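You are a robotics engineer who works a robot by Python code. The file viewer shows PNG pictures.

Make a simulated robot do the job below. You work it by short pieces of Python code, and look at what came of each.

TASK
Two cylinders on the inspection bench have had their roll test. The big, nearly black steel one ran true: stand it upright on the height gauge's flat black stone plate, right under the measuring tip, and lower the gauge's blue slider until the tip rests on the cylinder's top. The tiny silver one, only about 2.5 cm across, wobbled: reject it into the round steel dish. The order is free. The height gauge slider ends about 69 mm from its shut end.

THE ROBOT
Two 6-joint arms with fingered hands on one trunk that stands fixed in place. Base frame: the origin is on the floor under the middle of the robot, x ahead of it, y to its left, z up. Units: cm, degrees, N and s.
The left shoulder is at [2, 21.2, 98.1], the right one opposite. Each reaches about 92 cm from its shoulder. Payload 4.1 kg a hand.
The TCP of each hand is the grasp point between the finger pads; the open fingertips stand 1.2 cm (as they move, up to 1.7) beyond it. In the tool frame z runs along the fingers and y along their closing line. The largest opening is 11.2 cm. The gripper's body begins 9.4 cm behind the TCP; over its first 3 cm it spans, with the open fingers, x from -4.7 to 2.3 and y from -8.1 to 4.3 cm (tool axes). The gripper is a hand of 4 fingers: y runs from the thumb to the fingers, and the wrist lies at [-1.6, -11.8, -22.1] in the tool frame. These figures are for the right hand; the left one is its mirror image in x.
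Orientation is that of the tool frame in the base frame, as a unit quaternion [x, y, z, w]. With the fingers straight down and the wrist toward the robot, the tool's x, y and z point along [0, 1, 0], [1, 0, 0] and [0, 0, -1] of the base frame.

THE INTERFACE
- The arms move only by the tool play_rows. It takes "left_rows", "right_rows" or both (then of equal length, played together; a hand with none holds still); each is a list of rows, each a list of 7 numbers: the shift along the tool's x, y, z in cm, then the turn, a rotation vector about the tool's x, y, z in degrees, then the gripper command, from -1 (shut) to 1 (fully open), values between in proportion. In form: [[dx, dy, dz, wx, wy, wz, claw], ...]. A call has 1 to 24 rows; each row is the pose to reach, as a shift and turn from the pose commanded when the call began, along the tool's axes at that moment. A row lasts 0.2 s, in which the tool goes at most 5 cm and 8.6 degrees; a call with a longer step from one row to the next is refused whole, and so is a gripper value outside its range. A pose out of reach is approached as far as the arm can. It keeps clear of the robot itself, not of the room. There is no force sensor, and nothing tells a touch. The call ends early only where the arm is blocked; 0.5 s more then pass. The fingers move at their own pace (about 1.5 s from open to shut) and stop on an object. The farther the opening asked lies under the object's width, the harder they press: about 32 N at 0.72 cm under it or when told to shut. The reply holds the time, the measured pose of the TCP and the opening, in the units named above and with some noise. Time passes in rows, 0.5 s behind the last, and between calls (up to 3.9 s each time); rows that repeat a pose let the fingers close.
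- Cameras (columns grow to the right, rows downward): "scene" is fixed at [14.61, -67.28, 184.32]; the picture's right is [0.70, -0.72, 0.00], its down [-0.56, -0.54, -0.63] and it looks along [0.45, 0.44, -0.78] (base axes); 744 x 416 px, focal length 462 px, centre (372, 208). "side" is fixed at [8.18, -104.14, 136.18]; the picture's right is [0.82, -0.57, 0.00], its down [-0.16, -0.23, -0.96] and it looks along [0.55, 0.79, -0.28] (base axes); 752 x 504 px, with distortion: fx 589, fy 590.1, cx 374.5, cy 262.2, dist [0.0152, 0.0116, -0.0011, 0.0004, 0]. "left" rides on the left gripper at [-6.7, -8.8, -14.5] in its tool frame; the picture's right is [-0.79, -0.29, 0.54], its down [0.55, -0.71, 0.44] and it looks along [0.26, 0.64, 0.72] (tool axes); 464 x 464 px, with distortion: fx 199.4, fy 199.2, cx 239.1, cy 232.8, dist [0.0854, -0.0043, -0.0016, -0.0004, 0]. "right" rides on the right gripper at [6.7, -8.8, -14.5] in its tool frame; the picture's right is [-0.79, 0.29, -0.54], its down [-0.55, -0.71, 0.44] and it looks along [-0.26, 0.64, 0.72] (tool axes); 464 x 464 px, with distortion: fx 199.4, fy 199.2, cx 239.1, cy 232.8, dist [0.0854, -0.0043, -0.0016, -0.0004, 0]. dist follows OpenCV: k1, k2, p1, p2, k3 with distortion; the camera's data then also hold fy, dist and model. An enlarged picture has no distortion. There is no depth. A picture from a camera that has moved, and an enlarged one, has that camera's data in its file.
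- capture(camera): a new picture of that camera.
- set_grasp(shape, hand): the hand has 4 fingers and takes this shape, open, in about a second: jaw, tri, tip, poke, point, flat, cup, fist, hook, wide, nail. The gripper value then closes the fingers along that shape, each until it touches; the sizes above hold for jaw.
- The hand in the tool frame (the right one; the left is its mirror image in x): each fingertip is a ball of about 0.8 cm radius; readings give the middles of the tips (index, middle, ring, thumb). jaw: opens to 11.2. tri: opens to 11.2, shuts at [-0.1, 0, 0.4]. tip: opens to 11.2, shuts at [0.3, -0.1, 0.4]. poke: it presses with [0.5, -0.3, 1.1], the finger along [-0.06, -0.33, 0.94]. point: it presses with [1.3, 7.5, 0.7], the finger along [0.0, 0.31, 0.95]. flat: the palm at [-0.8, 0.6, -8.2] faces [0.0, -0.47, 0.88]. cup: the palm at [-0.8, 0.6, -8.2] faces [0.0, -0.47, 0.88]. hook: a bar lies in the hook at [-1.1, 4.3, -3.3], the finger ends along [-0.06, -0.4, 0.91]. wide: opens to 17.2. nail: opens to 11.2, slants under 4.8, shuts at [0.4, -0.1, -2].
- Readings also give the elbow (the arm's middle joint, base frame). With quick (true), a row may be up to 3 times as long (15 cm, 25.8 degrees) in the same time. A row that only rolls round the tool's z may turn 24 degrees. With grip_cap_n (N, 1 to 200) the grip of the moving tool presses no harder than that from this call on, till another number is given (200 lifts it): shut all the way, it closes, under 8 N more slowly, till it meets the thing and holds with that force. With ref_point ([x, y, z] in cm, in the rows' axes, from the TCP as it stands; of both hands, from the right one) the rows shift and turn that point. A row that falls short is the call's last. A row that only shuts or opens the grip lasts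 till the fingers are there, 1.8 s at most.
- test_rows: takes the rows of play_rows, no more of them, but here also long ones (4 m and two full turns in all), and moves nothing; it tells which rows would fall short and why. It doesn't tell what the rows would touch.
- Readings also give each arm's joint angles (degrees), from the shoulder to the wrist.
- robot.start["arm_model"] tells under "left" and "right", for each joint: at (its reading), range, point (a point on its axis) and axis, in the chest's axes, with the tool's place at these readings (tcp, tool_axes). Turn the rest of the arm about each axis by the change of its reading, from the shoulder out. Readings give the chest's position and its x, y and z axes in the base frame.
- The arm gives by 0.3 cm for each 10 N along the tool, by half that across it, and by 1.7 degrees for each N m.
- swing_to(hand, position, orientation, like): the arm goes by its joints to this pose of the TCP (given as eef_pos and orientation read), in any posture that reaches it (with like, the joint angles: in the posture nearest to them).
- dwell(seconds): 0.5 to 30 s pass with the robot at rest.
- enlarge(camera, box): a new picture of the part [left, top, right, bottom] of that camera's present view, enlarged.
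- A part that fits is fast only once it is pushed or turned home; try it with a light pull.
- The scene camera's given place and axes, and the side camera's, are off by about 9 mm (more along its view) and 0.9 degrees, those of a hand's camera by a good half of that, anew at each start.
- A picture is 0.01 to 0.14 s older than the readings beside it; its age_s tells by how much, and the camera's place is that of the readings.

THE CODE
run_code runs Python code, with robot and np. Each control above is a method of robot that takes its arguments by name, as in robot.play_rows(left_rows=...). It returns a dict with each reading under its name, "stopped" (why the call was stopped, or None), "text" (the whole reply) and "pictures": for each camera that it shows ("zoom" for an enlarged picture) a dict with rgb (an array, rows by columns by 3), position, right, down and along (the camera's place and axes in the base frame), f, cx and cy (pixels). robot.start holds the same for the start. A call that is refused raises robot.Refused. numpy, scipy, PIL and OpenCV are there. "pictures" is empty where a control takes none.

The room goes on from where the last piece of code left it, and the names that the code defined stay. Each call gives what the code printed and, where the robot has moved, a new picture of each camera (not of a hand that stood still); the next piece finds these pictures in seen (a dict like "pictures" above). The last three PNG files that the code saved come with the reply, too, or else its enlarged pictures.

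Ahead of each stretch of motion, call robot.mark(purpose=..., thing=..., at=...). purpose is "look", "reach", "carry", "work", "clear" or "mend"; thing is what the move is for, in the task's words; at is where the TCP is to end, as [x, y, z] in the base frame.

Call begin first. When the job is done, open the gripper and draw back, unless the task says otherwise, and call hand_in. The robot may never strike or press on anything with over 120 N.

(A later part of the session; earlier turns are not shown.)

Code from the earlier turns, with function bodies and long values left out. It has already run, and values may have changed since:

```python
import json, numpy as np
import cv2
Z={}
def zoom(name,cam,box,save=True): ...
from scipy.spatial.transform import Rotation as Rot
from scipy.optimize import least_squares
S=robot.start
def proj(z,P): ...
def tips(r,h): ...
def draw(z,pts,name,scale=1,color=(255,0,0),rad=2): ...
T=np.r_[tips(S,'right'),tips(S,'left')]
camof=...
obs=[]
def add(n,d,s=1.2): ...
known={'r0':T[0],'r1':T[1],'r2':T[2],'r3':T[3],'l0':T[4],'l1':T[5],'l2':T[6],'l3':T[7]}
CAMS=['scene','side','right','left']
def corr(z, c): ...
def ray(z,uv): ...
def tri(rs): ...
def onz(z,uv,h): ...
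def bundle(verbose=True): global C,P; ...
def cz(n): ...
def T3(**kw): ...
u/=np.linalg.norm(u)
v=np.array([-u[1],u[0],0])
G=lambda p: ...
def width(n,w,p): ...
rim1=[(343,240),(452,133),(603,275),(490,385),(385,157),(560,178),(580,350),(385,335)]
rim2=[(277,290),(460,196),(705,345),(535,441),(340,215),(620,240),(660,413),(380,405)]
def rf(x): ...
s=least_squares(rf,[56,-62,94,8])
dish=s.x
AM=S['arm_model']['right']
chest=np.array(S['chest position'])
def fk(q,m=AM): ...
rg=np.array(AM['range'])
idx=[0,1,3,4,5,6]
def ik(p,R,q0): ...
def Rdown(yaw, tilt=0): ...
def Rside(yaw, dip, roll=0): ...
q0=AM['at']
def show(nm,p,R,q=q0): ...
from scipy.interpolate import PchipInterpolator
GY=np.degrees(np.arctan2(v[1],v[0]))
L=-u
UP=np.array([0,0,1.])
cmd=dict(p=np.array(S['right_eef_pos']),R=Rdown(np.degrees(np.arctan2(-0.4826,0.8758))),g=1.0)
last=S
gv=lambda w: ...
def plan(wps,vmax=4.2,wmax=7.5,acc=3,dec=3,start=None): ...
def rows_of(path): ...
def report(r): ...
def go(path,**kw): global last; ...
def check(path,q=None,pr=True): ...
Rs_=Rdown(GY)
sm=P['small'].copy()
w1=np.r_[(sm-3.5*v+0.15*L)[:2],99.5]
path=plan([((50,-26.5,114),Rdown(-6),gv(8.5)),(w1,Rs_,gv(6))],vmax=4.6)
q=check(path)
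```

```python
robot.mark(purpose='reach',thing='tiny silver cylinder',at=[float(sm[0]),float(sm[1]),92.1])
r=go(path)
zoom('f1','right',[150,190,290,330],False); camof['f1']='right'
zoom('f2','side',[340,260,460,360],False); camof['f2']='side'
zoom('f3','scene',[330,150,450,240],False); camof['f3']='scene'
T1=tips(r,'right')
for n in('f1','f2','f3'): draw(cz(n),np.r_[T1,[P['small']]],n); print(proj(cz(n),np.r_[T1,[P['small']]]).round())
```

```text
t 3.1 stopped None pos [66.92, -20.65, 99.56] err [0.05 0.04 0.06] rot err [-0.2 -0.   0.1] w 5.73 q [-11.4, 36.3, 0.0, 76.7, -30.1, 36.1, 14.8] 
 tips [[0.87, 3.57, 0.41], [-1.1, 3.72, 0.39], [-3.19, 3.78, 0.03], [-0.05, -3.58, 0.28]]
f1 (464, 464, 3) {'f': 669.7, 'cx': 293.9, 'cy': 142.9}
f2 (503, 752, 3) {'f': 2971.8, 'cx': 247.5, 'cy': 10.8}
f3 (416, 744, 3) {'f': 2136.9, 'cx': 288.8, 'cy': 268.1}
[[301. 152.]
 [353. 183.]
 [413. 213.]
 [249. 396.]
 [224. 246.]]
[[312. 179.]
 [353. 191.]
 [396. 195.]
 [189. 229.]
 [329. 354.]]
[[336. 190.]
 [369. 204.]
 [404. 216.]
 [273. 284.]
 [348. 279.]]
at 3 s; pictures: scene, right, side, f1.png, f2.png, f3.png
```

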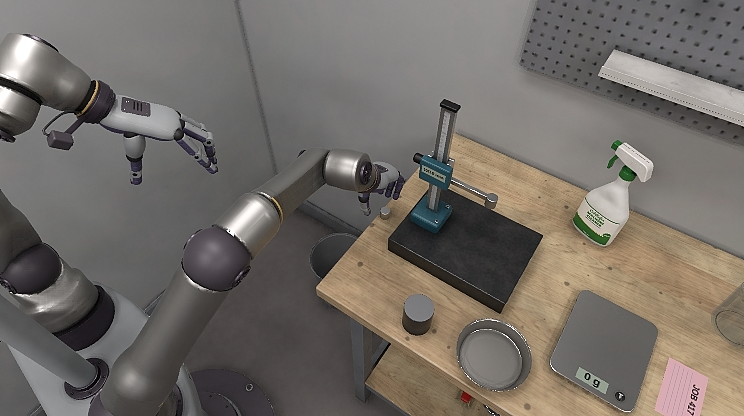

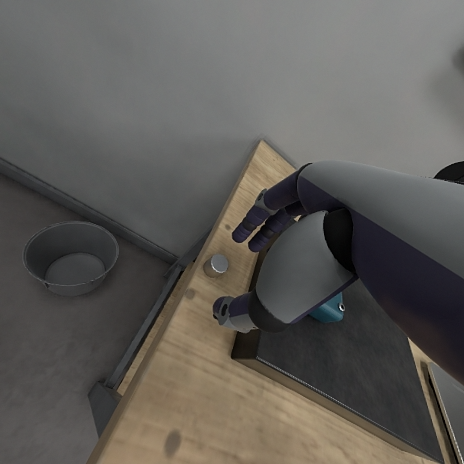

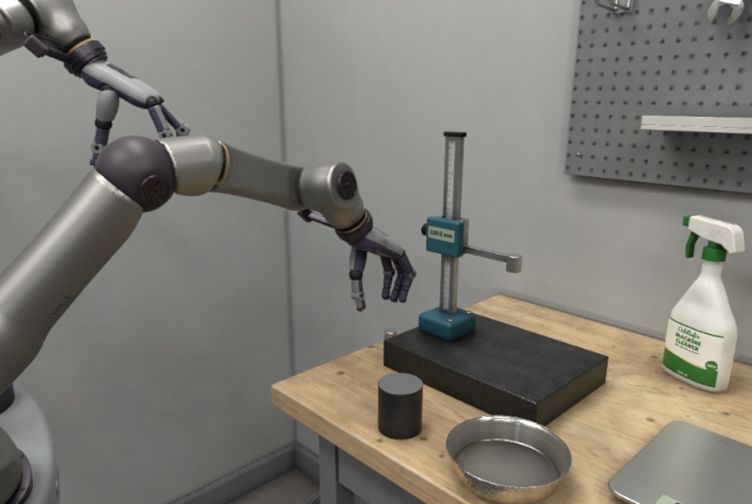

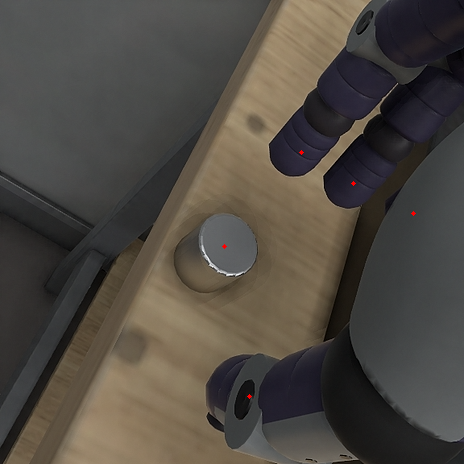

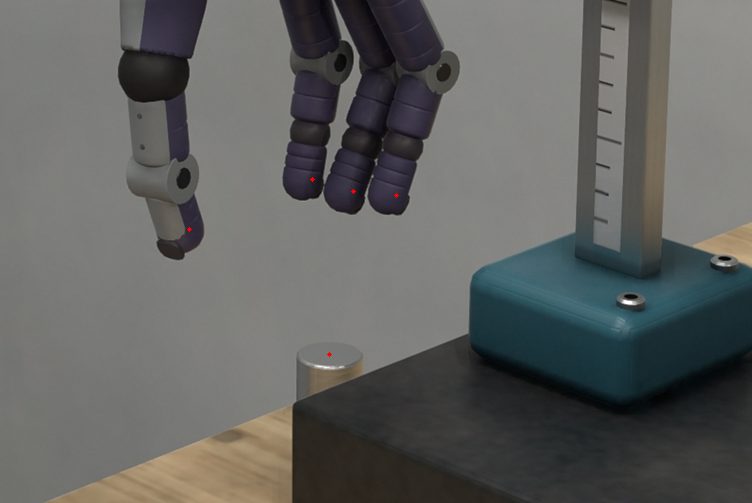

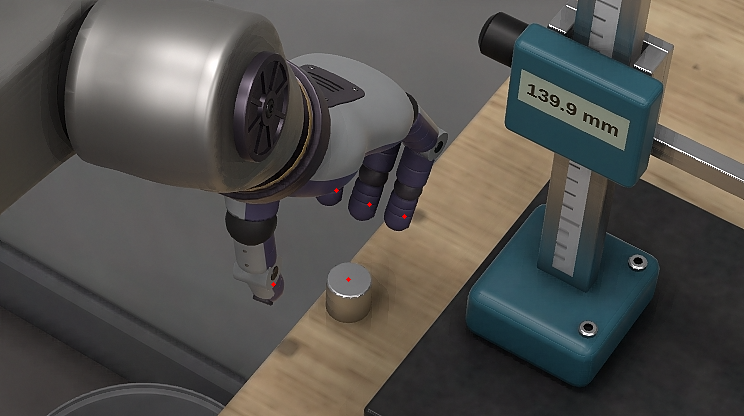

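```python
known.update({f'ra{i}':T1[i] for i in range(4)})
add('f1',dict(small=(228,244)),2.5); add('f1',dict(ra0=(294,153),ra1=(349,184)),3)
add('f2',dict(ra0=(303,180),ra1=(344,193),ra2=(388,195),ra3=(183,232),small=(330,355),s1=(631,299),s2=(725,261)),2.5)
add('f3',dict(ra0=(329,192),ra1=(362,207),ra2=(398,217),ra3=(267,287),small=(349,279),s1=(588,328),s2=(638,261)),2)
bundle()
```

```text
scene [ 1.1  -0.33 -0.21 -0.37  0.63  0.05]
side [ 0.7  -0.03 -0.05 -0.02 -0.15 -0.22]
right [ 0.2   0.47  0.31 -0.24  0.17  0.46]
left [ 0.15  0.44  0.1  -0.03  0.05  0.09]
BL [ 84.9  -24.4   94.94] [0.32 0.15 0.16]
BR [ 89.98 -53.78  94.95] [0.19 0.11 0.14]
FL [ 63.66 -28.05  94.93] [0.11 0.1  0.12]
FLb [ 63.65 -28.07  90.17] [0.1  0.1  0.12]
FR [ 68.58 -57.39  94.94] [0.13 0.09 0.12]
FRb [ 68.56 -57.44  90.16] [0.15 0.11 0.14]
big [ 54.09 -45.33  97.04] [0.09 0.08 0.11]
dBL [ 72.   -29.08 112.37] [0.11 0.09 0.08]
dBR [ 72.96 -34.6  112.38] [0.11 0.08 0.08]
dTL [ 71.96 -29.11 114.35] [0.11 0.09 0.08]
dTR [ 73.   -34.52 114.38] [0.12 0.09 0.08]
k1 [ 55.96 -26.16  90.13] [0.09 0.1  0.11]
k2 [ 49.85 -46.43  90.11] [0.11 0.13 0.13]
k3 [ 55.11 -49.48  90.13] [0.12 0.12 0.13]
k4 [ 54.56 -53.91  90.07] [0.13 0.12 0.14]
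s1 [ 73.   -34.44  98.77] [0.11 0.08 0.1 ]
s2 [ 78.07 -33.67  98.86] [0.12 0.09 0.11]
small [ 70.67 -20.41  92.45] [0.09 0.07 0.1 ]
tip [ 77.25 -43.82 111.64] [0.13 0.08 0.09]
rms 0.5490464486993827 [('b4', 'FRb', array([0.2, 1.7])), ('b4', 'tip', array([-1.8, -0.5])), ('a1', 'dTR', array([0.2, 3.1])), ('e4', 'l3', array([-2.3, -0. ]))]
at 3 s; pictures: none, as the robot has not moved
```

```python
sm=P['small'].copy()
g1=np.r_[(sm+0.15*L)[:2],91.9]
robot.mark(purpose='reach',thing='tiny silver cylinder',at=[float(x) for x in g1])
path=plan([(g1-0.7*v+3.4*UP,Rs_,gv(5.8)),(g1,Rs_,gv(5.4))],vmax=2.6,acc=1,dec=3)
for p in path: print(p[0].round(2))
path+= [(g1,Rs_,-1.0)]
r=go(path,grip_cap_n=15)
zoom('g1','right',[170,220,290,340]); zoom('g3','scene',[330,160,450,250])
```

```text
[ 68.11 -20.58  98.31]
[ 69.59 -20.42  96.19]
[ 70.3  -20.33  94.09]
[ 70.58 -20.28  92.64]
[ 70.64 -20.26  91.9 ]
t 6.6 stopped None pos [70.6, -20.24, 91.93] err [-0.04  0.02  0.03] rot err [-0.2 -0.1  0.1] w 1.8 q [-8.3, 45.6, 0.0, 73.7, -33.0, 29.2, 16.6] 
 tips [[0.71, 1.5, 0.3], [-1.1, 1.73, 0.42], [-2.87, 1.1, 0.06], [0.02, -1.8, 0.32]]
g1 (464, 464, 3) {'f': 777.6, 'cx': 266.5, 'cy': 51.9}
g3 (416, 744, 3) {'f': 2136.9, 'cx': 288.8, 'cy': 221.9}
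at 7 s; pictures: scene, right, side, g1.png, g3.png
```

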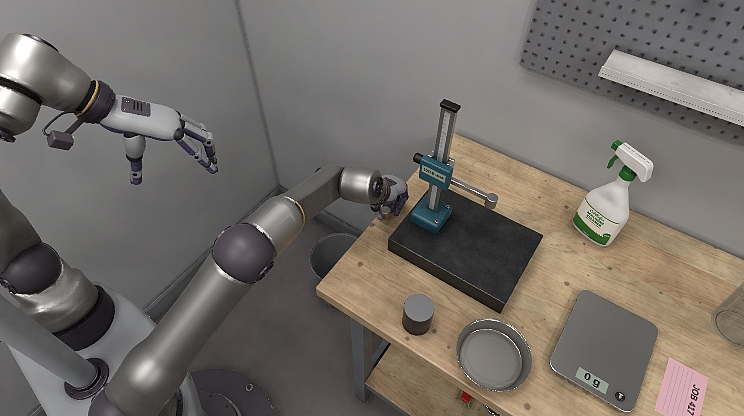

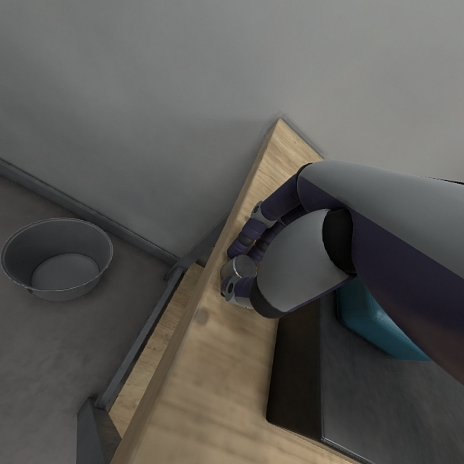

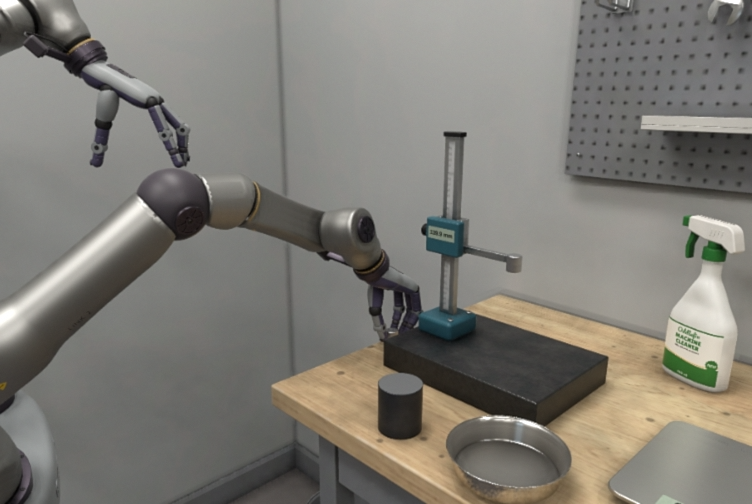

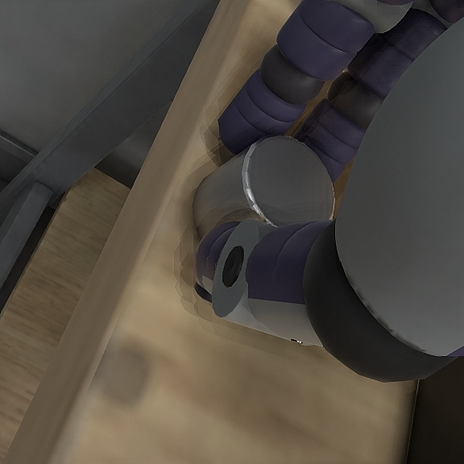

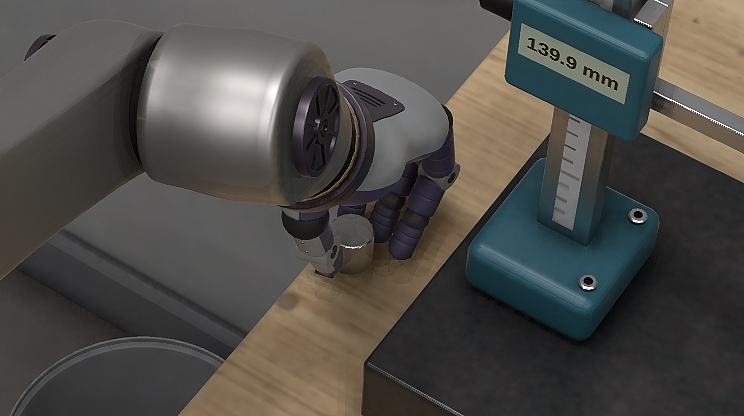

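```python
s=least_squares(rf,[56,-62,94,8]); print('dish',s.x); dish=s.x
fl1=[(355,255),(375,197),(447,170),(520,198),(569,288),(545,350)]
fl2=[(308,345),(350,298),(440,277),(540,291),(630,342),(665,395)]
def rf2(x):
    return [np.linalg.norm(onz(cz(n),uv,x[2])[:2]-x[:2])-x[3] for n,pts in(('c1',fl1),('c2',fl2)) for uv in pts]
s=least_squares(rf2,[56,-62,90,6]); print('floor',s.x,np.round(s.fun,2))
Rd=Rdown(-20)
dp=np.r_[dish[:2]+0.8*Rd[:2,0],92.35]
path=plan([(g1+2.5*UP-0.3*v,Rs_,-1),(g1+7.3*UP-4*v-0.3*L,Rdown(7),-1),((60.5,-31,102),Rdown(-2),-1),((59,-48,102),Rdown(-14),-1),(dp+[0,1.5,6.5],Rd,-1),(dp,Rd,-1)],vmax=4.4,acc=3,dec=4)
q=check(path); print(len(path))
# next: lift and swing
big=P['big'].copy(); Rb=Rside(5,30)
gb=np.r_[big[:2],95.25]; pre=gb-8*Rb[:,2]+0.8*UP
qa,_=ik(dp+[-1,1,10],Rd,q); qb,e=ik(pre,Rb,[13,18,0,121,41,-40,23]); print(qa.round(),qb.round(),e,pre)
tp=np.array([[0.9,5,0.4],[-1.1,5,.4],[-3.3,5,0],[0,-5,.3]])
for t in np.linspace(0,1,11):
    p,R,pts=fk(qa+(qb-qa)*t); print(round(t,1),p.round(1),(p+tp@R.T).round(0).tolist())
```

```text
dish [ 58.17755779 -61.84541559  94.28117039   7.4519583 ]
floor [ 58.26983484 -61.70714956  91.3172696    6.29787353] [-0.04  0.08 -0.05 -0.09 -0.   -0.07  0.03 -0.   -0.02  0.03  0.01  0.14]
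[ 70.6 -20.3  93.1] -1.0 [ -9.  45.   0.  72. -31.  31.  15.] 0.0 [ 31. -25. 122.]
[ 70.  -20.4  95.3] -1.0 [-10.  43.   0.  71. -30.  34.  14.] 0.0 [ 30. -25. 123.]
[ 68.  -20.8  98.1] -1.0 [-11.  38.   0.  75. -32.  35.  17.] 0.0 [ 28. -26. 125.]
[ 65.  -22.5 100.2] -1.0 [-11.  32.   0.  83. -35.  35.  23.] 0.0 [ 24. -27. 127.]
[ 62.7 -25.7 101.3] -1.0 [ -9.  27.   0.  88. -37.  34.  25.] 0.0 [ 22. -29. 129.]
[ 60.9 -29.3 101.9] -1.0 [ -6.  24.   0.  91. -38.  34.  25.] 0.0 [ 20. -31. 129.]
[ 60.1 -33.4 102. ] -1.0 [ -2.  22.   0.  91. -37.  34.  24.] 0.0 [ 19. -32. 129.]
[ 59.7 -37.4 102. ] -1.0 [  2.  22.   0.  89. -35.  35.  21.] 0.0 [ 19. -33. 129.]
[ 59.4 -41.5 102. ] -1.0 [  6.  22.   0.  85. -32.  36.  18.] 0.0 [ 19. -34. 129.]
[ 59.1 -45.6 102. ] -1.0 [ 10.  23.   0.  81. -29.  37.  13.] 0.0 [ 20. -35. 128.]
[ 58.9 -49.7 101.9] -1.0 [ 13.  25.   0.  75. -26.  39.   9.] 0.0 [ 20. -36. 127.]
[ 58.7 -53.7 101.3] -1.0 [ 17.  27.   0.  69. -22.  41.   5.] 0.0 [ 21. -38. 126.]
[ 58.5 -57.6 100.1] -1.0 [ 21.  31.   0.  62. -19.  43.   0.] 0.0 [ 23. -39. 124.]
[ 58.5 -60.2  97.7] -1.0 [ 24.  33.   0.  60. -17.  42.  -3.] 0.0 [ 23. -40. 122.]
[ 58.5 -60.9  95.1] -1.0 [ 26.  35.   0.  62. -16.  38.  -4.] 0.0 [ 24. -41. 121.]
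[ 58.5 -61.1  93.3] -1.0 [ 27.  35.   0.  64. -16.  36.  -4.] 0.0 [ 24. -41. 121.]
[ 58.5 -61.1  92.4] -1.0 [ 27.  36.   0.  65. -17.  34.  -4.] 0.0 [ 24. -41. 121.]
17
[ 23.  32.   0.  54. -16.  50.  -4.] [ 12.   5.   0. 131.  44. -43.  25.] 4.024879460070512e-14 [ 47.18988973 -45.9369466  100.05      ]
0.0 [ 57.5 -60.1 102.3] [[62.0, -61.0, 102.0], [62.0, -63.0, 102.0], [61.0, -65.0, 102.0], [53.0, -58.0, 102.0]]
0.1 [ 59.7 -56.5 102.2] [[65.0, -57.0, 102.0], [64.0, -59.0, 102.0], [63.0, -61.0, 102.0], [55.0, -55.0, 102.0]]
0.2 [ 61.3 -53.2 102.4] [[66.0, -54.0, 103.0], [65.0, -56.0, 102.0], [65.0, -58.0, 102.0], [57.0, -51.0, 101.0]]
0.3 [ 62.2 -50.3 102.7] [[67.0, -52.0, 104.0], [66.0, -54.0, 103.0], [65.0, -55.0, 102.0], [58.0, -48.0, 101.0]]
0.4 [ 62.3 -47.9 103. ] [[67.0, -50.0, 104.0], [66.0, -51.0, 103.0], [65.0, -53.0, 102.0], [58.0, -45.0, 102.0]]
0.5 [ 61.7 -46.2 103.2] [[66.0, -49.0, 104.0], [65.0, -50.0, 103.0], [64.0, -52.0, 102.0], [58.0, -43.0, 102.0]]
0.6 [ 60.4 -45.1 103.2] [[64.0, -48.0, 104.0], [63.0, -49.0, 103.0], [62.0, -51.0, 102.0], [58.0, -41.0, 102.0]]
0.7 [ 58.4 -44.7 102.8] [[62.0, -48.0, 104.0], [61.0, -49.0, 102.0], [59.0, -50.0, 101.0], [56.0, -40.0, 102.0]]
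0.8 [ 55.5 -44.7 102.1] [[58.0, -49.0, 103.0], [57.0, -50.0, 101.0], [56.0, -50.0, 100.0], [54.0, -40.0, 102.0]]
0.9 [ 51.8 -45.2 101.1] [[54.0, -50.0, 102.0], [53.0, -50.0, 100.0], [51.0, -51.0, 98.0], [51.0, -40.0, 101.0]]
1.0 [ 47.2 -45.9 100.1] [[48.0, -51.0, 101.0], [47.0, -51.0, 99.0], [46.0, -51.0, 97.0], [47.0, -41.0, 100.0]]
at 7 s; pictures: none, as the robot has not moved
```

```python
zoom('h1','scene',[445,312,545,398]); zoom('h2','side',[440,408,580,504]); zoom('h3','left',[305,70,385,140])
```

```text
h1 (416, 744, 3) {'f': 2236.3, 'cx': -223.0, 'cy': -503.1}
h2 (503, 752, 3) {'f': 3098.2, 'cx': -334.8, 'cy': -763.8}
h3 (464, 464, 3) {'f': 1219.4, 'cx': -380.9, 'cy': 970.0}
at 7 s; pictures: h1.png, h2.png, h3.png
```

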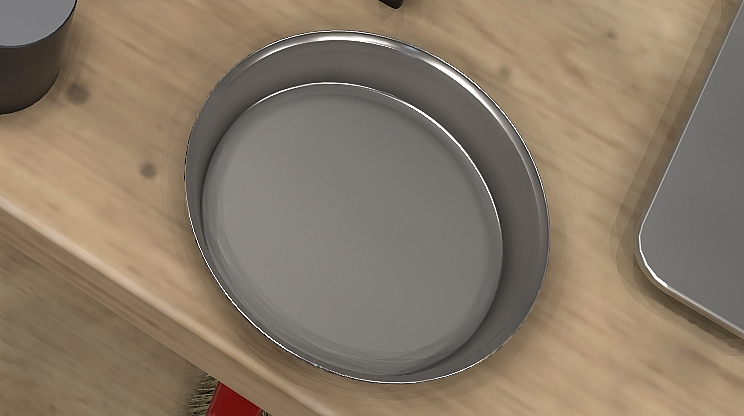

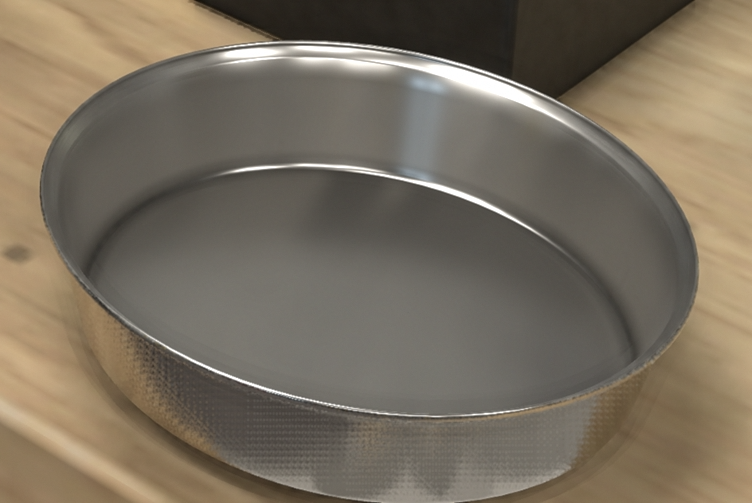

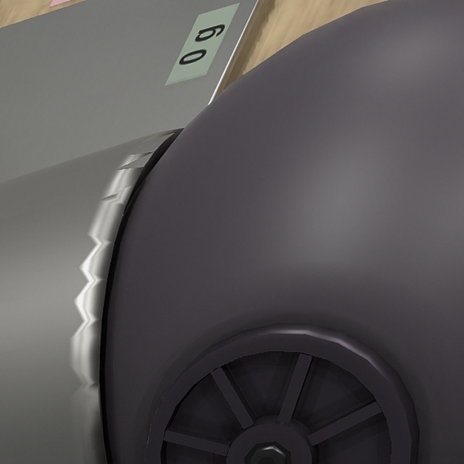

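```python
Rd=Rdown(-14)
dp=np.r_[dish[:2]+0.8*Rd[:2,0],93.0]
robot.mark(purpose='carry',thing='tiny silver cylinder to the round steel dish',at=[float(x) for x in dp])
path=plan([(g1+2.5*UP-0.3*v,Rs_,-1),(g1+7.3*UP-4*v-0.3*L,Rdown(7),-1),((60.5,-31,102),Rdown(0),-1),((59,-48,102),Rdown(-10),-1),(dp+[0,1.3,5.8],Rd,-1),(dp,Rd,-1)],vmax=4.2,acc=3,dec=4)
r=go(path)
zoom('i1','right',[130,170,350,390]); zoom('i2','side',[440,380,600,504]); zoom('i3','scene',[435,300,555,400])
```

```text
t 10.5 stopped None pos [58.41, -61.09, 93.1] err [ 0.04 -0.02  0.1 ] rot err [ 0.1 -0.1  0.2] w 1.79 q [27.7, 36.6, 0.0, 59.1, -8.2, 39.2, -16.4] 
 tips [[0.71, 1.5, 0.3], [-1.07, 1.53, 0.42], [-2.87, 1.1, 0.06], [0.02, -1.8, 0.32]]
i1 (464, 464, 3) {'f': 432.2, 'cx': 229.9, 'cy': 136.0}
i2 (503, 752, 3) {'f': 2399.1, 'cx': -214.8, 'cy': -477.8}
i3 (416, 744, 3) {'f': 1923.2, 'cx': -139.7, 'cy': -382.7}
at 10 s; pictures: scene, right, side, i1.png, i2.png, i3.png
```

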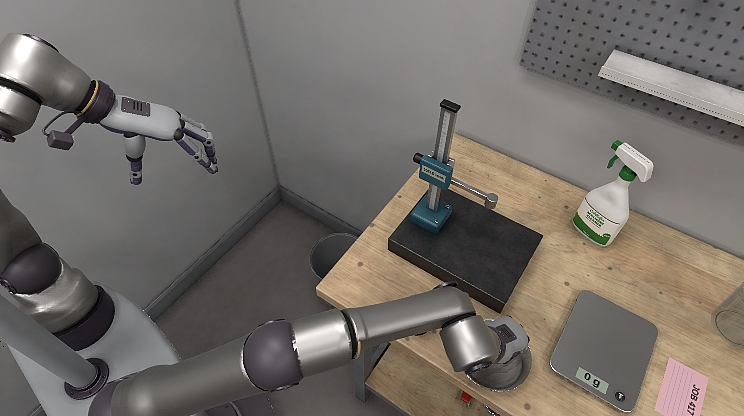

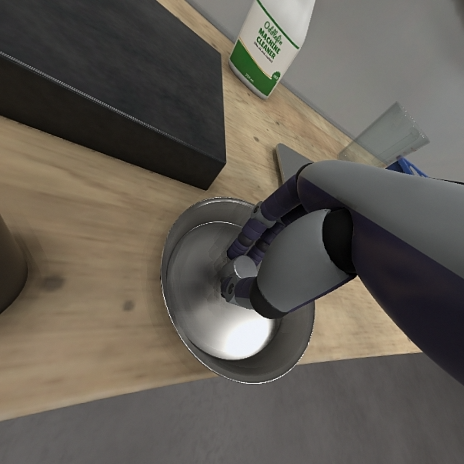

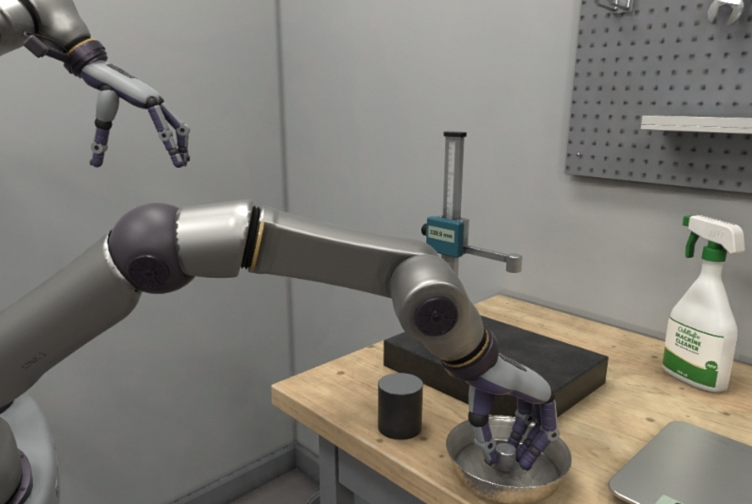

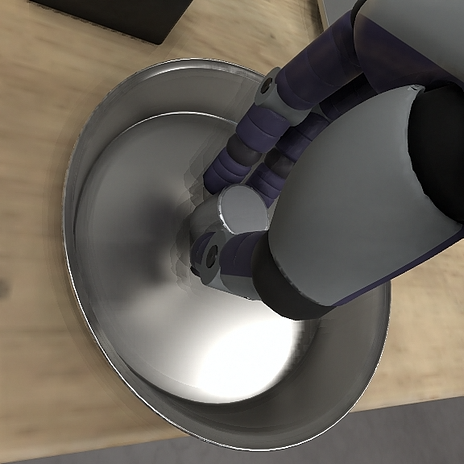

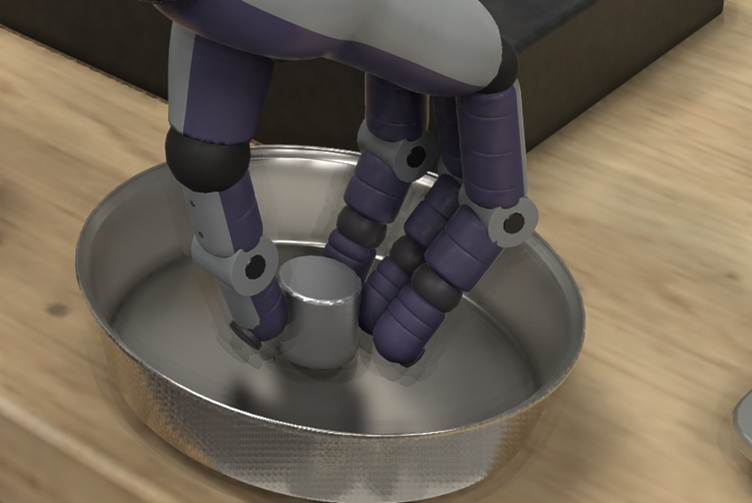

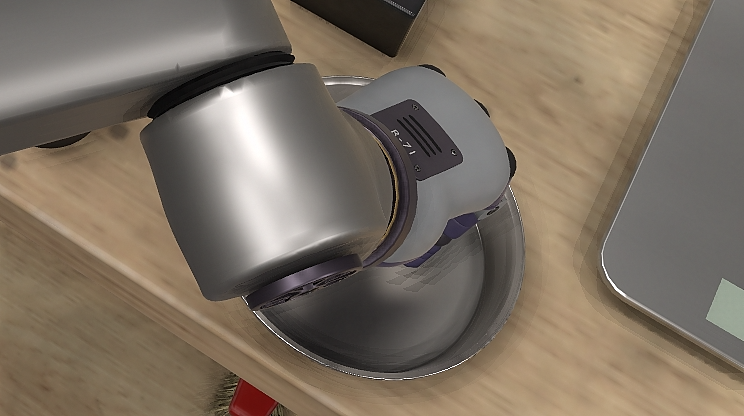

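```python
big=P['big'].copy(); Rb=Rside(5,30)
gb=np.r_[big[:2],95.25]
def handpts(w):
    y=w/2+.8
    a=[]
    for x,z in((1,.4),(-1.1,.4),(-3.3,0)):
        a+=[(x,y,z),(x,y+.7,z-2),(x*1.15,y*.5+4,-4.5),(x*1.2,3,-9)]
    a+=[(0,-y,.3),(0,-y-.5,-2.5),(0,-4.5,-6),(0,-4,-10),(-4,0,-9),(-4,-4,-11)]
    return np.array(a)
def dcyl(pts,c,r,top):
    d=np.linalg.norm(pts[:,:2]-c[:2],axis=1)-r; h=pts[:,2]-top
    return np.where((d<0)&(h<0),np.maximum(d,h),np.hypot(np.maximum(d,0),np.maximum(h,0)))
q=last['right_joint angles']
for a in([56.5,-59.5,101],[54,-58.5,102],[52,-58,102]):
  for back in(8,10):
    pre=gb-back*Rb[:,2]+0.6*UP
    qa,_=ik(np.array(a,float),Rdown(-14,8),q); qb,e=ik(pre,Rb,[13,18,0,121,41,-40,23])
    m=[];xs=[]
    for t in np.linspace(0,1,41):
        p,R,pts=fk(qa+(qb-qa)*t); H=p+handpts(9)@R.T; m.append([dcyl(H,big,3.15,97.05).min()-.9,H[:,2].min()]); xs.append(p)
    m=np.array(m); print(a,back,qa.round(),qb.round(),'clear',m[:,0].min().round(1),m[:,0].argmin(),m[:,1].min().round(1),np.array(xs)[::8].round(0).tolist())
```

```text
[56.5, -59.5, 101] 8 [ 26.  25.   0.  70.  -7.  33. -16.] [ 12.   5.   0. 132.  43. -43.  26.] clear 1.9 12 97.0 [[57.0, -59.0, 101.0], [59.0, -54.0, 101.0], [59.0, -49.0, 102.0], [58.0, -47.0, 102.0], [54.0, -46.0, 101.0], [47.0, -46.0, 100.0]]
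[56.5, -59.5, 101] 10 [ 26.  25.   0.  70.  -7.  33. -16.] [ 13.   2.   0. 133.  44. -42.  24.] clear 2.5 11 98.0 [[57.0, -59.0, 101.0], [59.0, -54.0, 102.0], [59.0, -49.0, 103.0], [56.0, -47.0, 103.0], [52.0, -46.0, 102.0], [45.0, -46.0, 101.0]]
[54, -58.5, 102] 8 [ 26.  20.   0.  77.  -7.  31. -16.] [ 12.   5.   0. 132.  43. -43.  26.] clear 2.4 11 97.0 [[54.0, -58.0, 102.0], [57.0, -53.0, 102.0], [58.0, -49.0, 102.0], [56.0, -46.0, 102.0], [53.0, -45.0, 101.0], [47.0, -46.0, 100.0]]
[54, -58.5, 102] 10 [ 26.  20.   0.  77.  -7.  31. -16.] [ 13.   2.   0. 133.  44. -42.  24.] clear 2.9 11 98.0 [[54.0, -58.0, 102.0], [56.0, -53.0, 102.0], [57.0, -49.0, 103.0], [55.0, -46.0, 103.0], [51.0, -46.0, 102.0], [45.0, -46.0, 101.0]]
[52, -58, 102] 8 [ 26.  16.   0.  82.  -7.  29. -16.] [ 12.   5.   0. 132.  43. -43.  26.] clear 2.3 12 97.0 [[52.0, -58.0, 102.0], [55.0, -52.0, 102.0], [56.0, -48.0, 102.0], [55.0, -46.0, 102.0], [52.0, -46.0, 101.0], [47.0, -46.0, 100.0]]
[52, -58, 102] 10 [ 26.  16.   0.  82.  -7.  29. -16.] [ 13.   2.   0. 133.  44. -42.  24.] clear 2.9 13 98.0 [[52.0, -58.0, 102.0], [55.0, -53.0, 102.0], [55.0, -49.0, 103.0], [54.0, -46.0, 103.0], [51.0, -46.0, 102.0], [45.0, -46.0, 101.0]]
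at 10 s; pictures: none, as the robot has not moved
```

```python
a=np.array([54,-58.5,103.]); Ra=Rdown(-14,8)
robot.mark(purpose='clear',thing='tiny silver cylinder',at=[float(x) for x in a])
path=[(dp,Rd,gv(4.4))]+plan([(dp+3.2*UP,Rd,gv(5)),(dp+[-1.2,.7,6.8],Rdown(-14,3),gv(7.2)),(a,Ra,gv(9.2))],vmax=3.8,acc=2,dec=2,start=dict(p=dp,R=Rd,g=gv(4.4)))
r=go(path,grip_cap_n=200)
pre=gb-10*Rb[:,2]+0.6*UP
qb,e=ik(pre,Rb,[13,18,0,121,41,-40,23])
robot.mark(purpose='reach',thing='big dark steel cylinder',at=[float(x) for x in gb])
r=robot.swing_to(hand='right',position=[float(x) for x in pre],orientation=[float(x) for x in Rot.from_matrix(Rb).as_quat()],like=[float(x) for x in qb]); last=r
cmd.update(p=pre.copy(),R=Rb.copy()); report(r)
zoom('j1','right',[130,170,330,370],False); camof['j1']='right'
zoom('j2','side',[290,320,490,460],False); camof['j2']='side'
zoom('j3','scene',[350,270,550,400],False); camof['j3']='scene'
T2=tips(r,'right')
for n in('j1','j2','j3'): draw(cz(n),np.r_[T2,[P['big']]],n); print(proj(cz(n),np.r_[T2,[P['big']]]).round())
```

```text
t 13.2 stopped None pos [53.95, -58.42, 102.95] err [-0.05  0.08 -0.05] rot err [-0.1 -0.1  0.1] w 8.94 q [25.3, 19.3, 0.0, 76.2, -7.6, 32.0, -15.2] 
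 tips [[1.05, 5.28, 0.37], [-1.1, 5.31, 0.34], [-3.28, 5.32, 0.14], [0.01, -5.41, 0.29]]
t 15.4 stopped None pos [45.37, -46.05, 100.77] err [-0.09  0.04 -0.08] rot err [-0.1  0.  -0.3] w 9.07 q [12.5, 1.8, 0.0, 133.3, 44.6, -42.2, 24.2] 
 tips [[1.05, 5.28, 0.37], [-1.13, 5.4, 0.38], [-3.27, 5.42, 0.16], [-0.05, -5.49, 0.33]]
j1 (464, 464, 3) {'f': 473.2, 'cx': 252.1, 'cy': 148.2}
j2 (503, 752, 3) {'f': 2125.0, 'cx': 320.2, 'cy': -208.3}
j3 (416, 744, 3) {'f': 1479.4, 'cx': 122.4, 'cy': -198.4}
[[259. 126.]
 [298. 151.]
 [336. 173.]
 [193. 391.]
 [132. 280.]]
[[345. 236.]
 [323. 297.]
 [294. 356.]
 [150. 158.]
 [413. 228.]]
[[275. 234.]
 [263. 262.]
 [248. 289.]
 [125. 140.]
 [273. 120.]]
at 15 s; pictures: scene, right, side, j1.png, j2.png, j3.png
```

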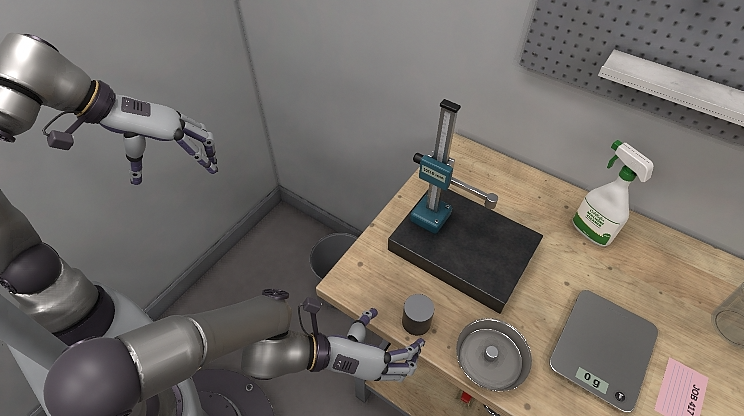

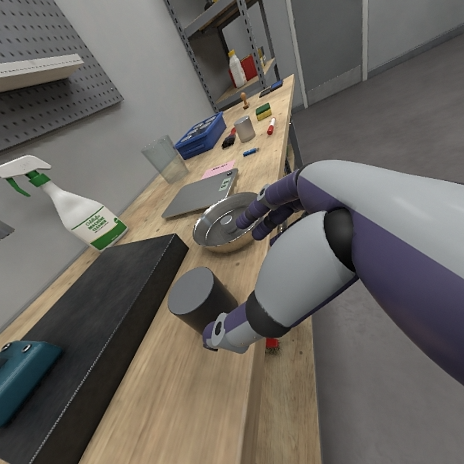

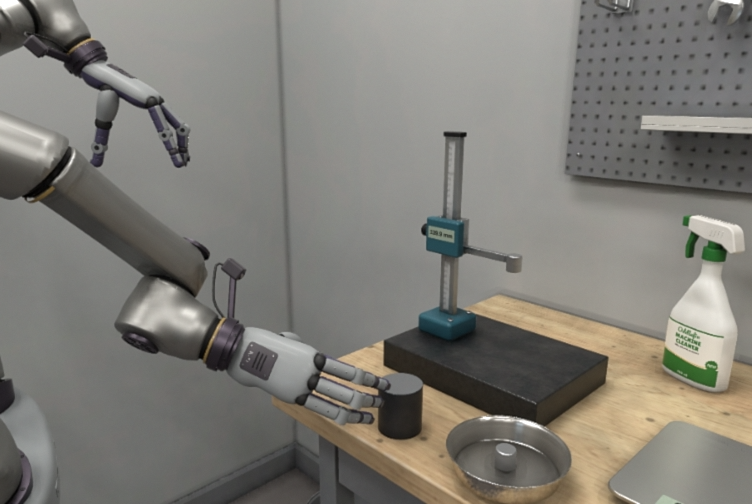

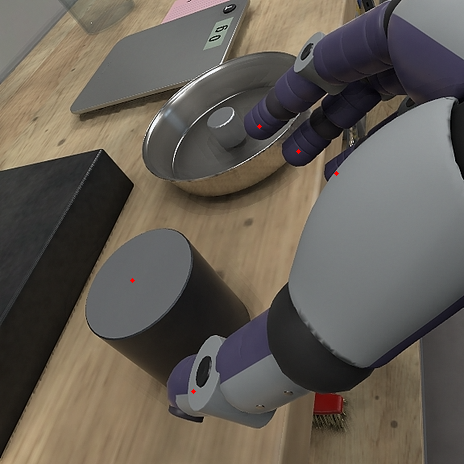

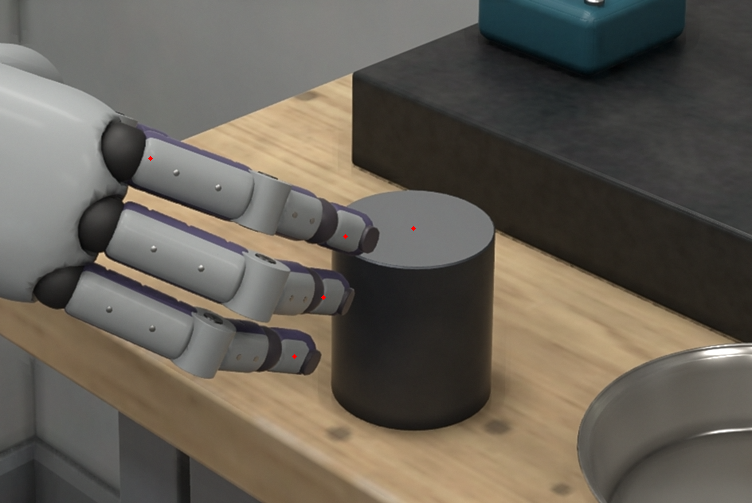

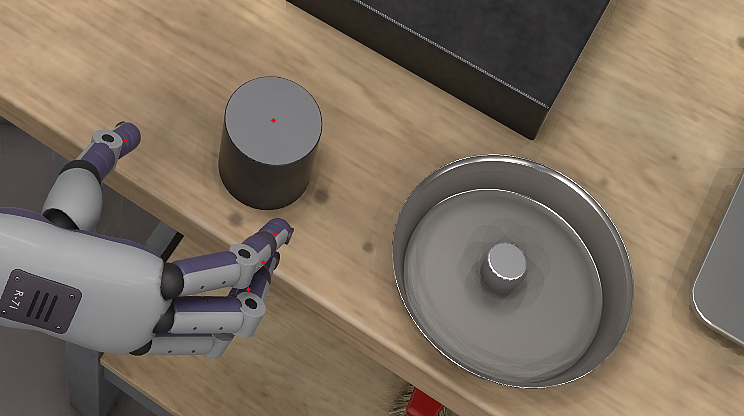

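```python
known.update({f'rb{i}':T2[i] for i in range(4)})
add('j1',dict(big=(139,280),FR=(102,149),FRb=(134,185)),2); add('j1',dict(rb0=(260,126),rb1=(299,151)),2.5)
add('j2',dict(rb0=(352,231),rb1=(330,293),rb2=(298,352)),3); add('j2',dict(big=(413,229),FL=(354,74),FLb=(353,163)),2)
add('j3',dict(rb0=(278,231),rb3=(126,136)),2); add('j3',dict(big=(273,120),FR=(549,107),FRb=(533,140)),1.5)
bundle()
```

```text
scene [ 1.21 -0.14 -0.34 -0.3   0.56  0.31]
side [ 0.43  0.21 -0.11  0.09  0.01 -0.02]
right [ 0.18  0.36  0.21 -0.54  0.15  0.62]
left [ 0.13  0.44  0.09 -0.03  0.1   0.29]
BL [ 84.87 -24.5   94.85] [0.3  0.14 0.13]
BR [ 89.79 -53.9   94.83] [0.17 0.1  0.11]
FL [ 63.6  -28.02  94.83] [0.09 0.09 0.09]
FLb [ 63.56 -28.05  90.14] [0.09 0.09 0.1 ]
FR [ 68.39 -57.44  94.83] [0.1  0.07 0.08]
FRb [ 68.35 -57.48  90.08] [0.11 0.08 0.11]
big [ 53.95 -45.34  96.96] [0.07 0.06 0.07]
dBL [ 71.98 -29.15 112.32] [0.1  0.08 0.08]
dBR [ 72.91 -34.68 112.31] [0.1  0.08 0.08]
dTL [ 71.94 -29.19 114.3 ] [0.1  0.08 0.08]
dTR [ 72.96 -34.6  114.31] [0.11 0.08 0.08]
k1 [ 55.9  -26.11  90.07] [0.08 0.09 0.09]
k2 [ 49.7  -46.4   90.06] [0.1  0.11 0.11]
k3 [ 54.94 -49.48  90.07] [0.1  0.1  0.11]
k4 [ 54.37 -53.91  90.01] [0.11 0.1  0.12]
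s1 [ 72.92 -34.49  98.7 ] [0.1  0.07 0.09]
s2 [ 77.99 -33.74  98.79] [0.11 0.08 0.1 ]
small [ 70.63 -20.42  92.42] [0.08 0.07 0.1 ]
tip [ 77.16 -43.93 111.54] [0.1  0.07 0.08]
rms 0.5727211151713085 [('b4', 'tip', array([-1.8, -0.5])), ('a1', 'dTR', array([0.1, 2.9])), ('d2', 'l3', array([-1.7,  0.6])), ('e4', 'l3', array([-1.9, -0.2]))]
at 15 s; pictures: none, as the robot has not moved
```

```python
big=P['big'].copy(); hd=np.array([np.cos(np.radians(5)),np.sin(np.radians(5)),0])
gb=np.r_[(big+0.15*hd)[:2],95.15]
robot.mark(purpose='reach',thing='big dark steel cylinder',at=[float(x) for x in gb])
path=plan([(gb-4.5*Rb[:,2],Rb,gv(9.2)),(gb,Rb,gv(8.8))],vmax=3.0,acc=1,dec=3)
for p in path: print(p[0].round(2))
path+=[(gb,Rb,-1.0)]
r=go(path,grip_cap_n=200)
zoom('k1','right',[150,190,330,370]); zoom('k2','side',[340,340,470,450]); zoom('k3','scene',[370,270,470,360])
```

```text
[ 46.7  -45.98  99.87]
[ 48.61 -45.81  98.47]
[ 50.58 -45.63  97.17]
[ 52.32 -45.48  96.12]
[ 53.5  -45.38  95.47]
[ 54.1  -45.33  95.15]
t 18.8 stopped None pos [54.22, -45.29, 95.13] err [ 0.12  0.04 -0.02] rot err [-0.2  0.1 -0.1] w 5.17 q [11.0, 19.9, 0.0, 122.9, 41.2, -48.3, 30.3] 
 tips [[0.9, 3.54, 0.37], [-1.09, 3.56, 0.43], [-3.11, 3.42, 0.15], [0.07, -3.61, 0.32]]
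k1 (464, 464, 3) {'f': 524.6, 'cx': 229.5, 'cy': 113.3}
k2 (503, 752, 3) {'f': 2702.1, 'cx': 236.2, 'cy': -356.2}
k3 (416, 744, 3) {'f': 2136.9, 'cx': 150.1, 'cy': -286.6}
at 19 s; pictures: scene, right, side, k1.png, k2.png, k3.png
```

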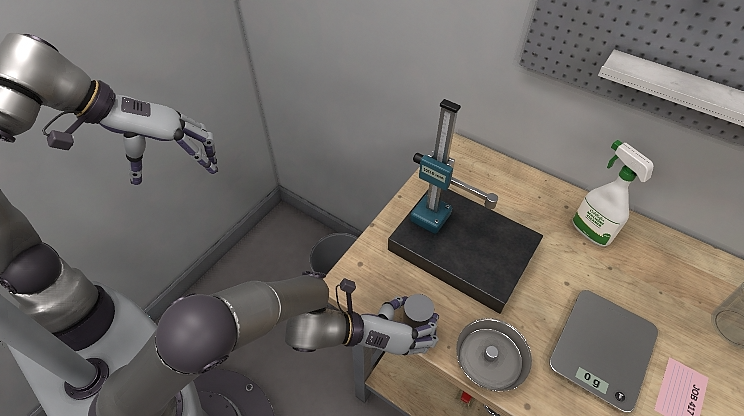

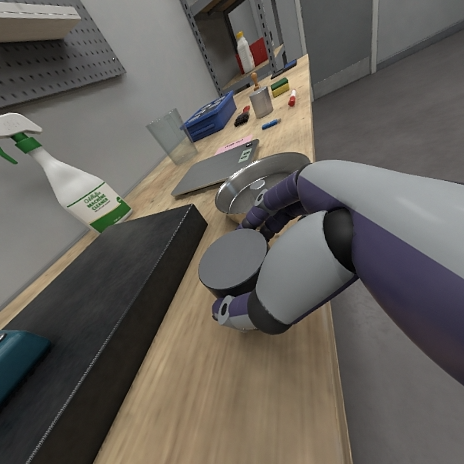

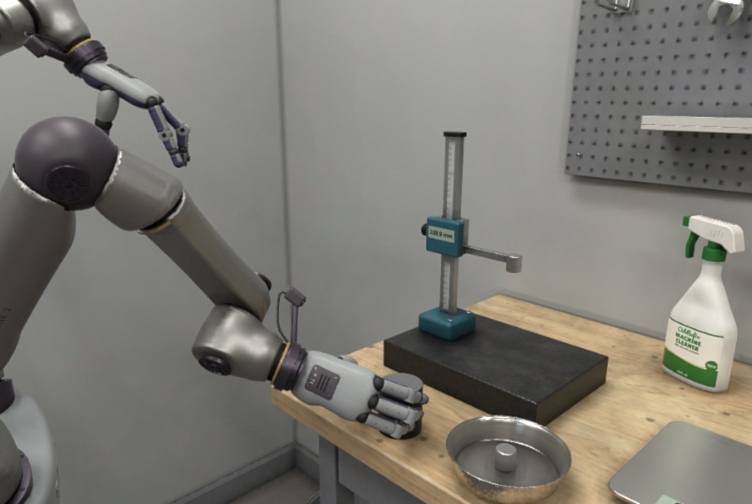

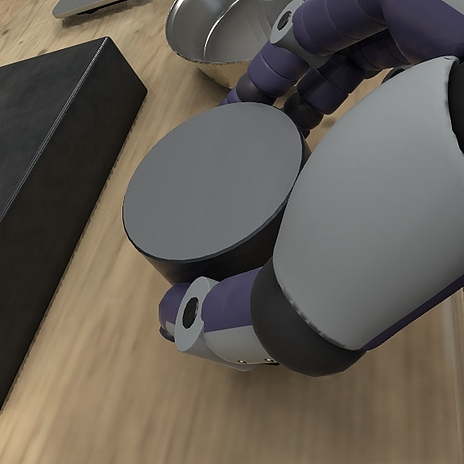

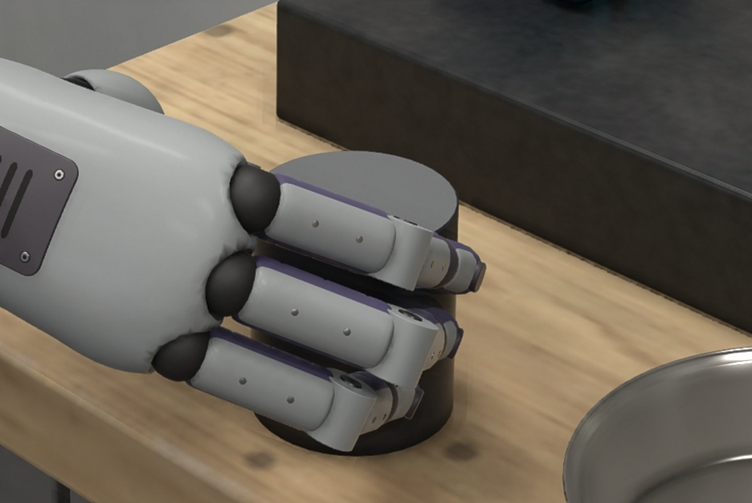

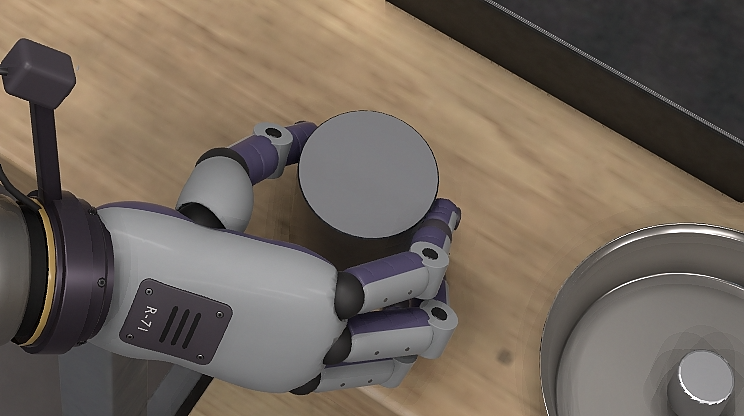

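```python
tipP=P['tip'].copy(); platez=94.84
robot.mark(purpose='carry',thing='big dark steel cylinder to the stone plate under the measuring tip',at=[float(tipP[0]+.15),float(tipP[1]),99.9])
m1=np.array([61.5,-44.9,102.2])
path=plan([(gb+[0.1,0,2.2],Rb,-1),(gb+[2.4,.15,5.9],Rb,-1),(m1,Rb,-1)],vmax=2.2,acc=3,dec=2)
print(len(path)); r=go(path)
zoom('l1','right',[150,190,330,370]); zoom('l2','side',[390,280,530,400]); zoom('l3','scene',[390,225,490,315])
camof.update(l1='right',l2='side',l3='scene',k1='right',k2='side',k3='scene')
```

```text
8
t 20.9 stopped None pos [61.48, -44.99, 102.14] err [-0.02 -0.09 -0.06] rot err [-0.1  0.1 -0.2] w 4.86 q [7.8, 20.1, 0.0, 100.6, 64.6, -36.7, 2.1] 
 tips [[0.87, 3.24, 0.36], [-1.09, 3.56, 0.43], [-3.11, 3.42, 0.15], [-0.68, -3.73, 0.26]]
l1 (464, 464, 3) {'f': 524.6, 'cx': 229.5, 'cy': 113.3}
l2 (503, 752, 3) {'f': 2475.5, 'cx': 17.0, 'cy': -74.7}
l3 (416, 744, 3) {'f': 2136.9, 'cx': 57.7, 'cy': -78.6}
at 21 s; pictures: scene, right, side, l1.png, l2.png, l3.png
```

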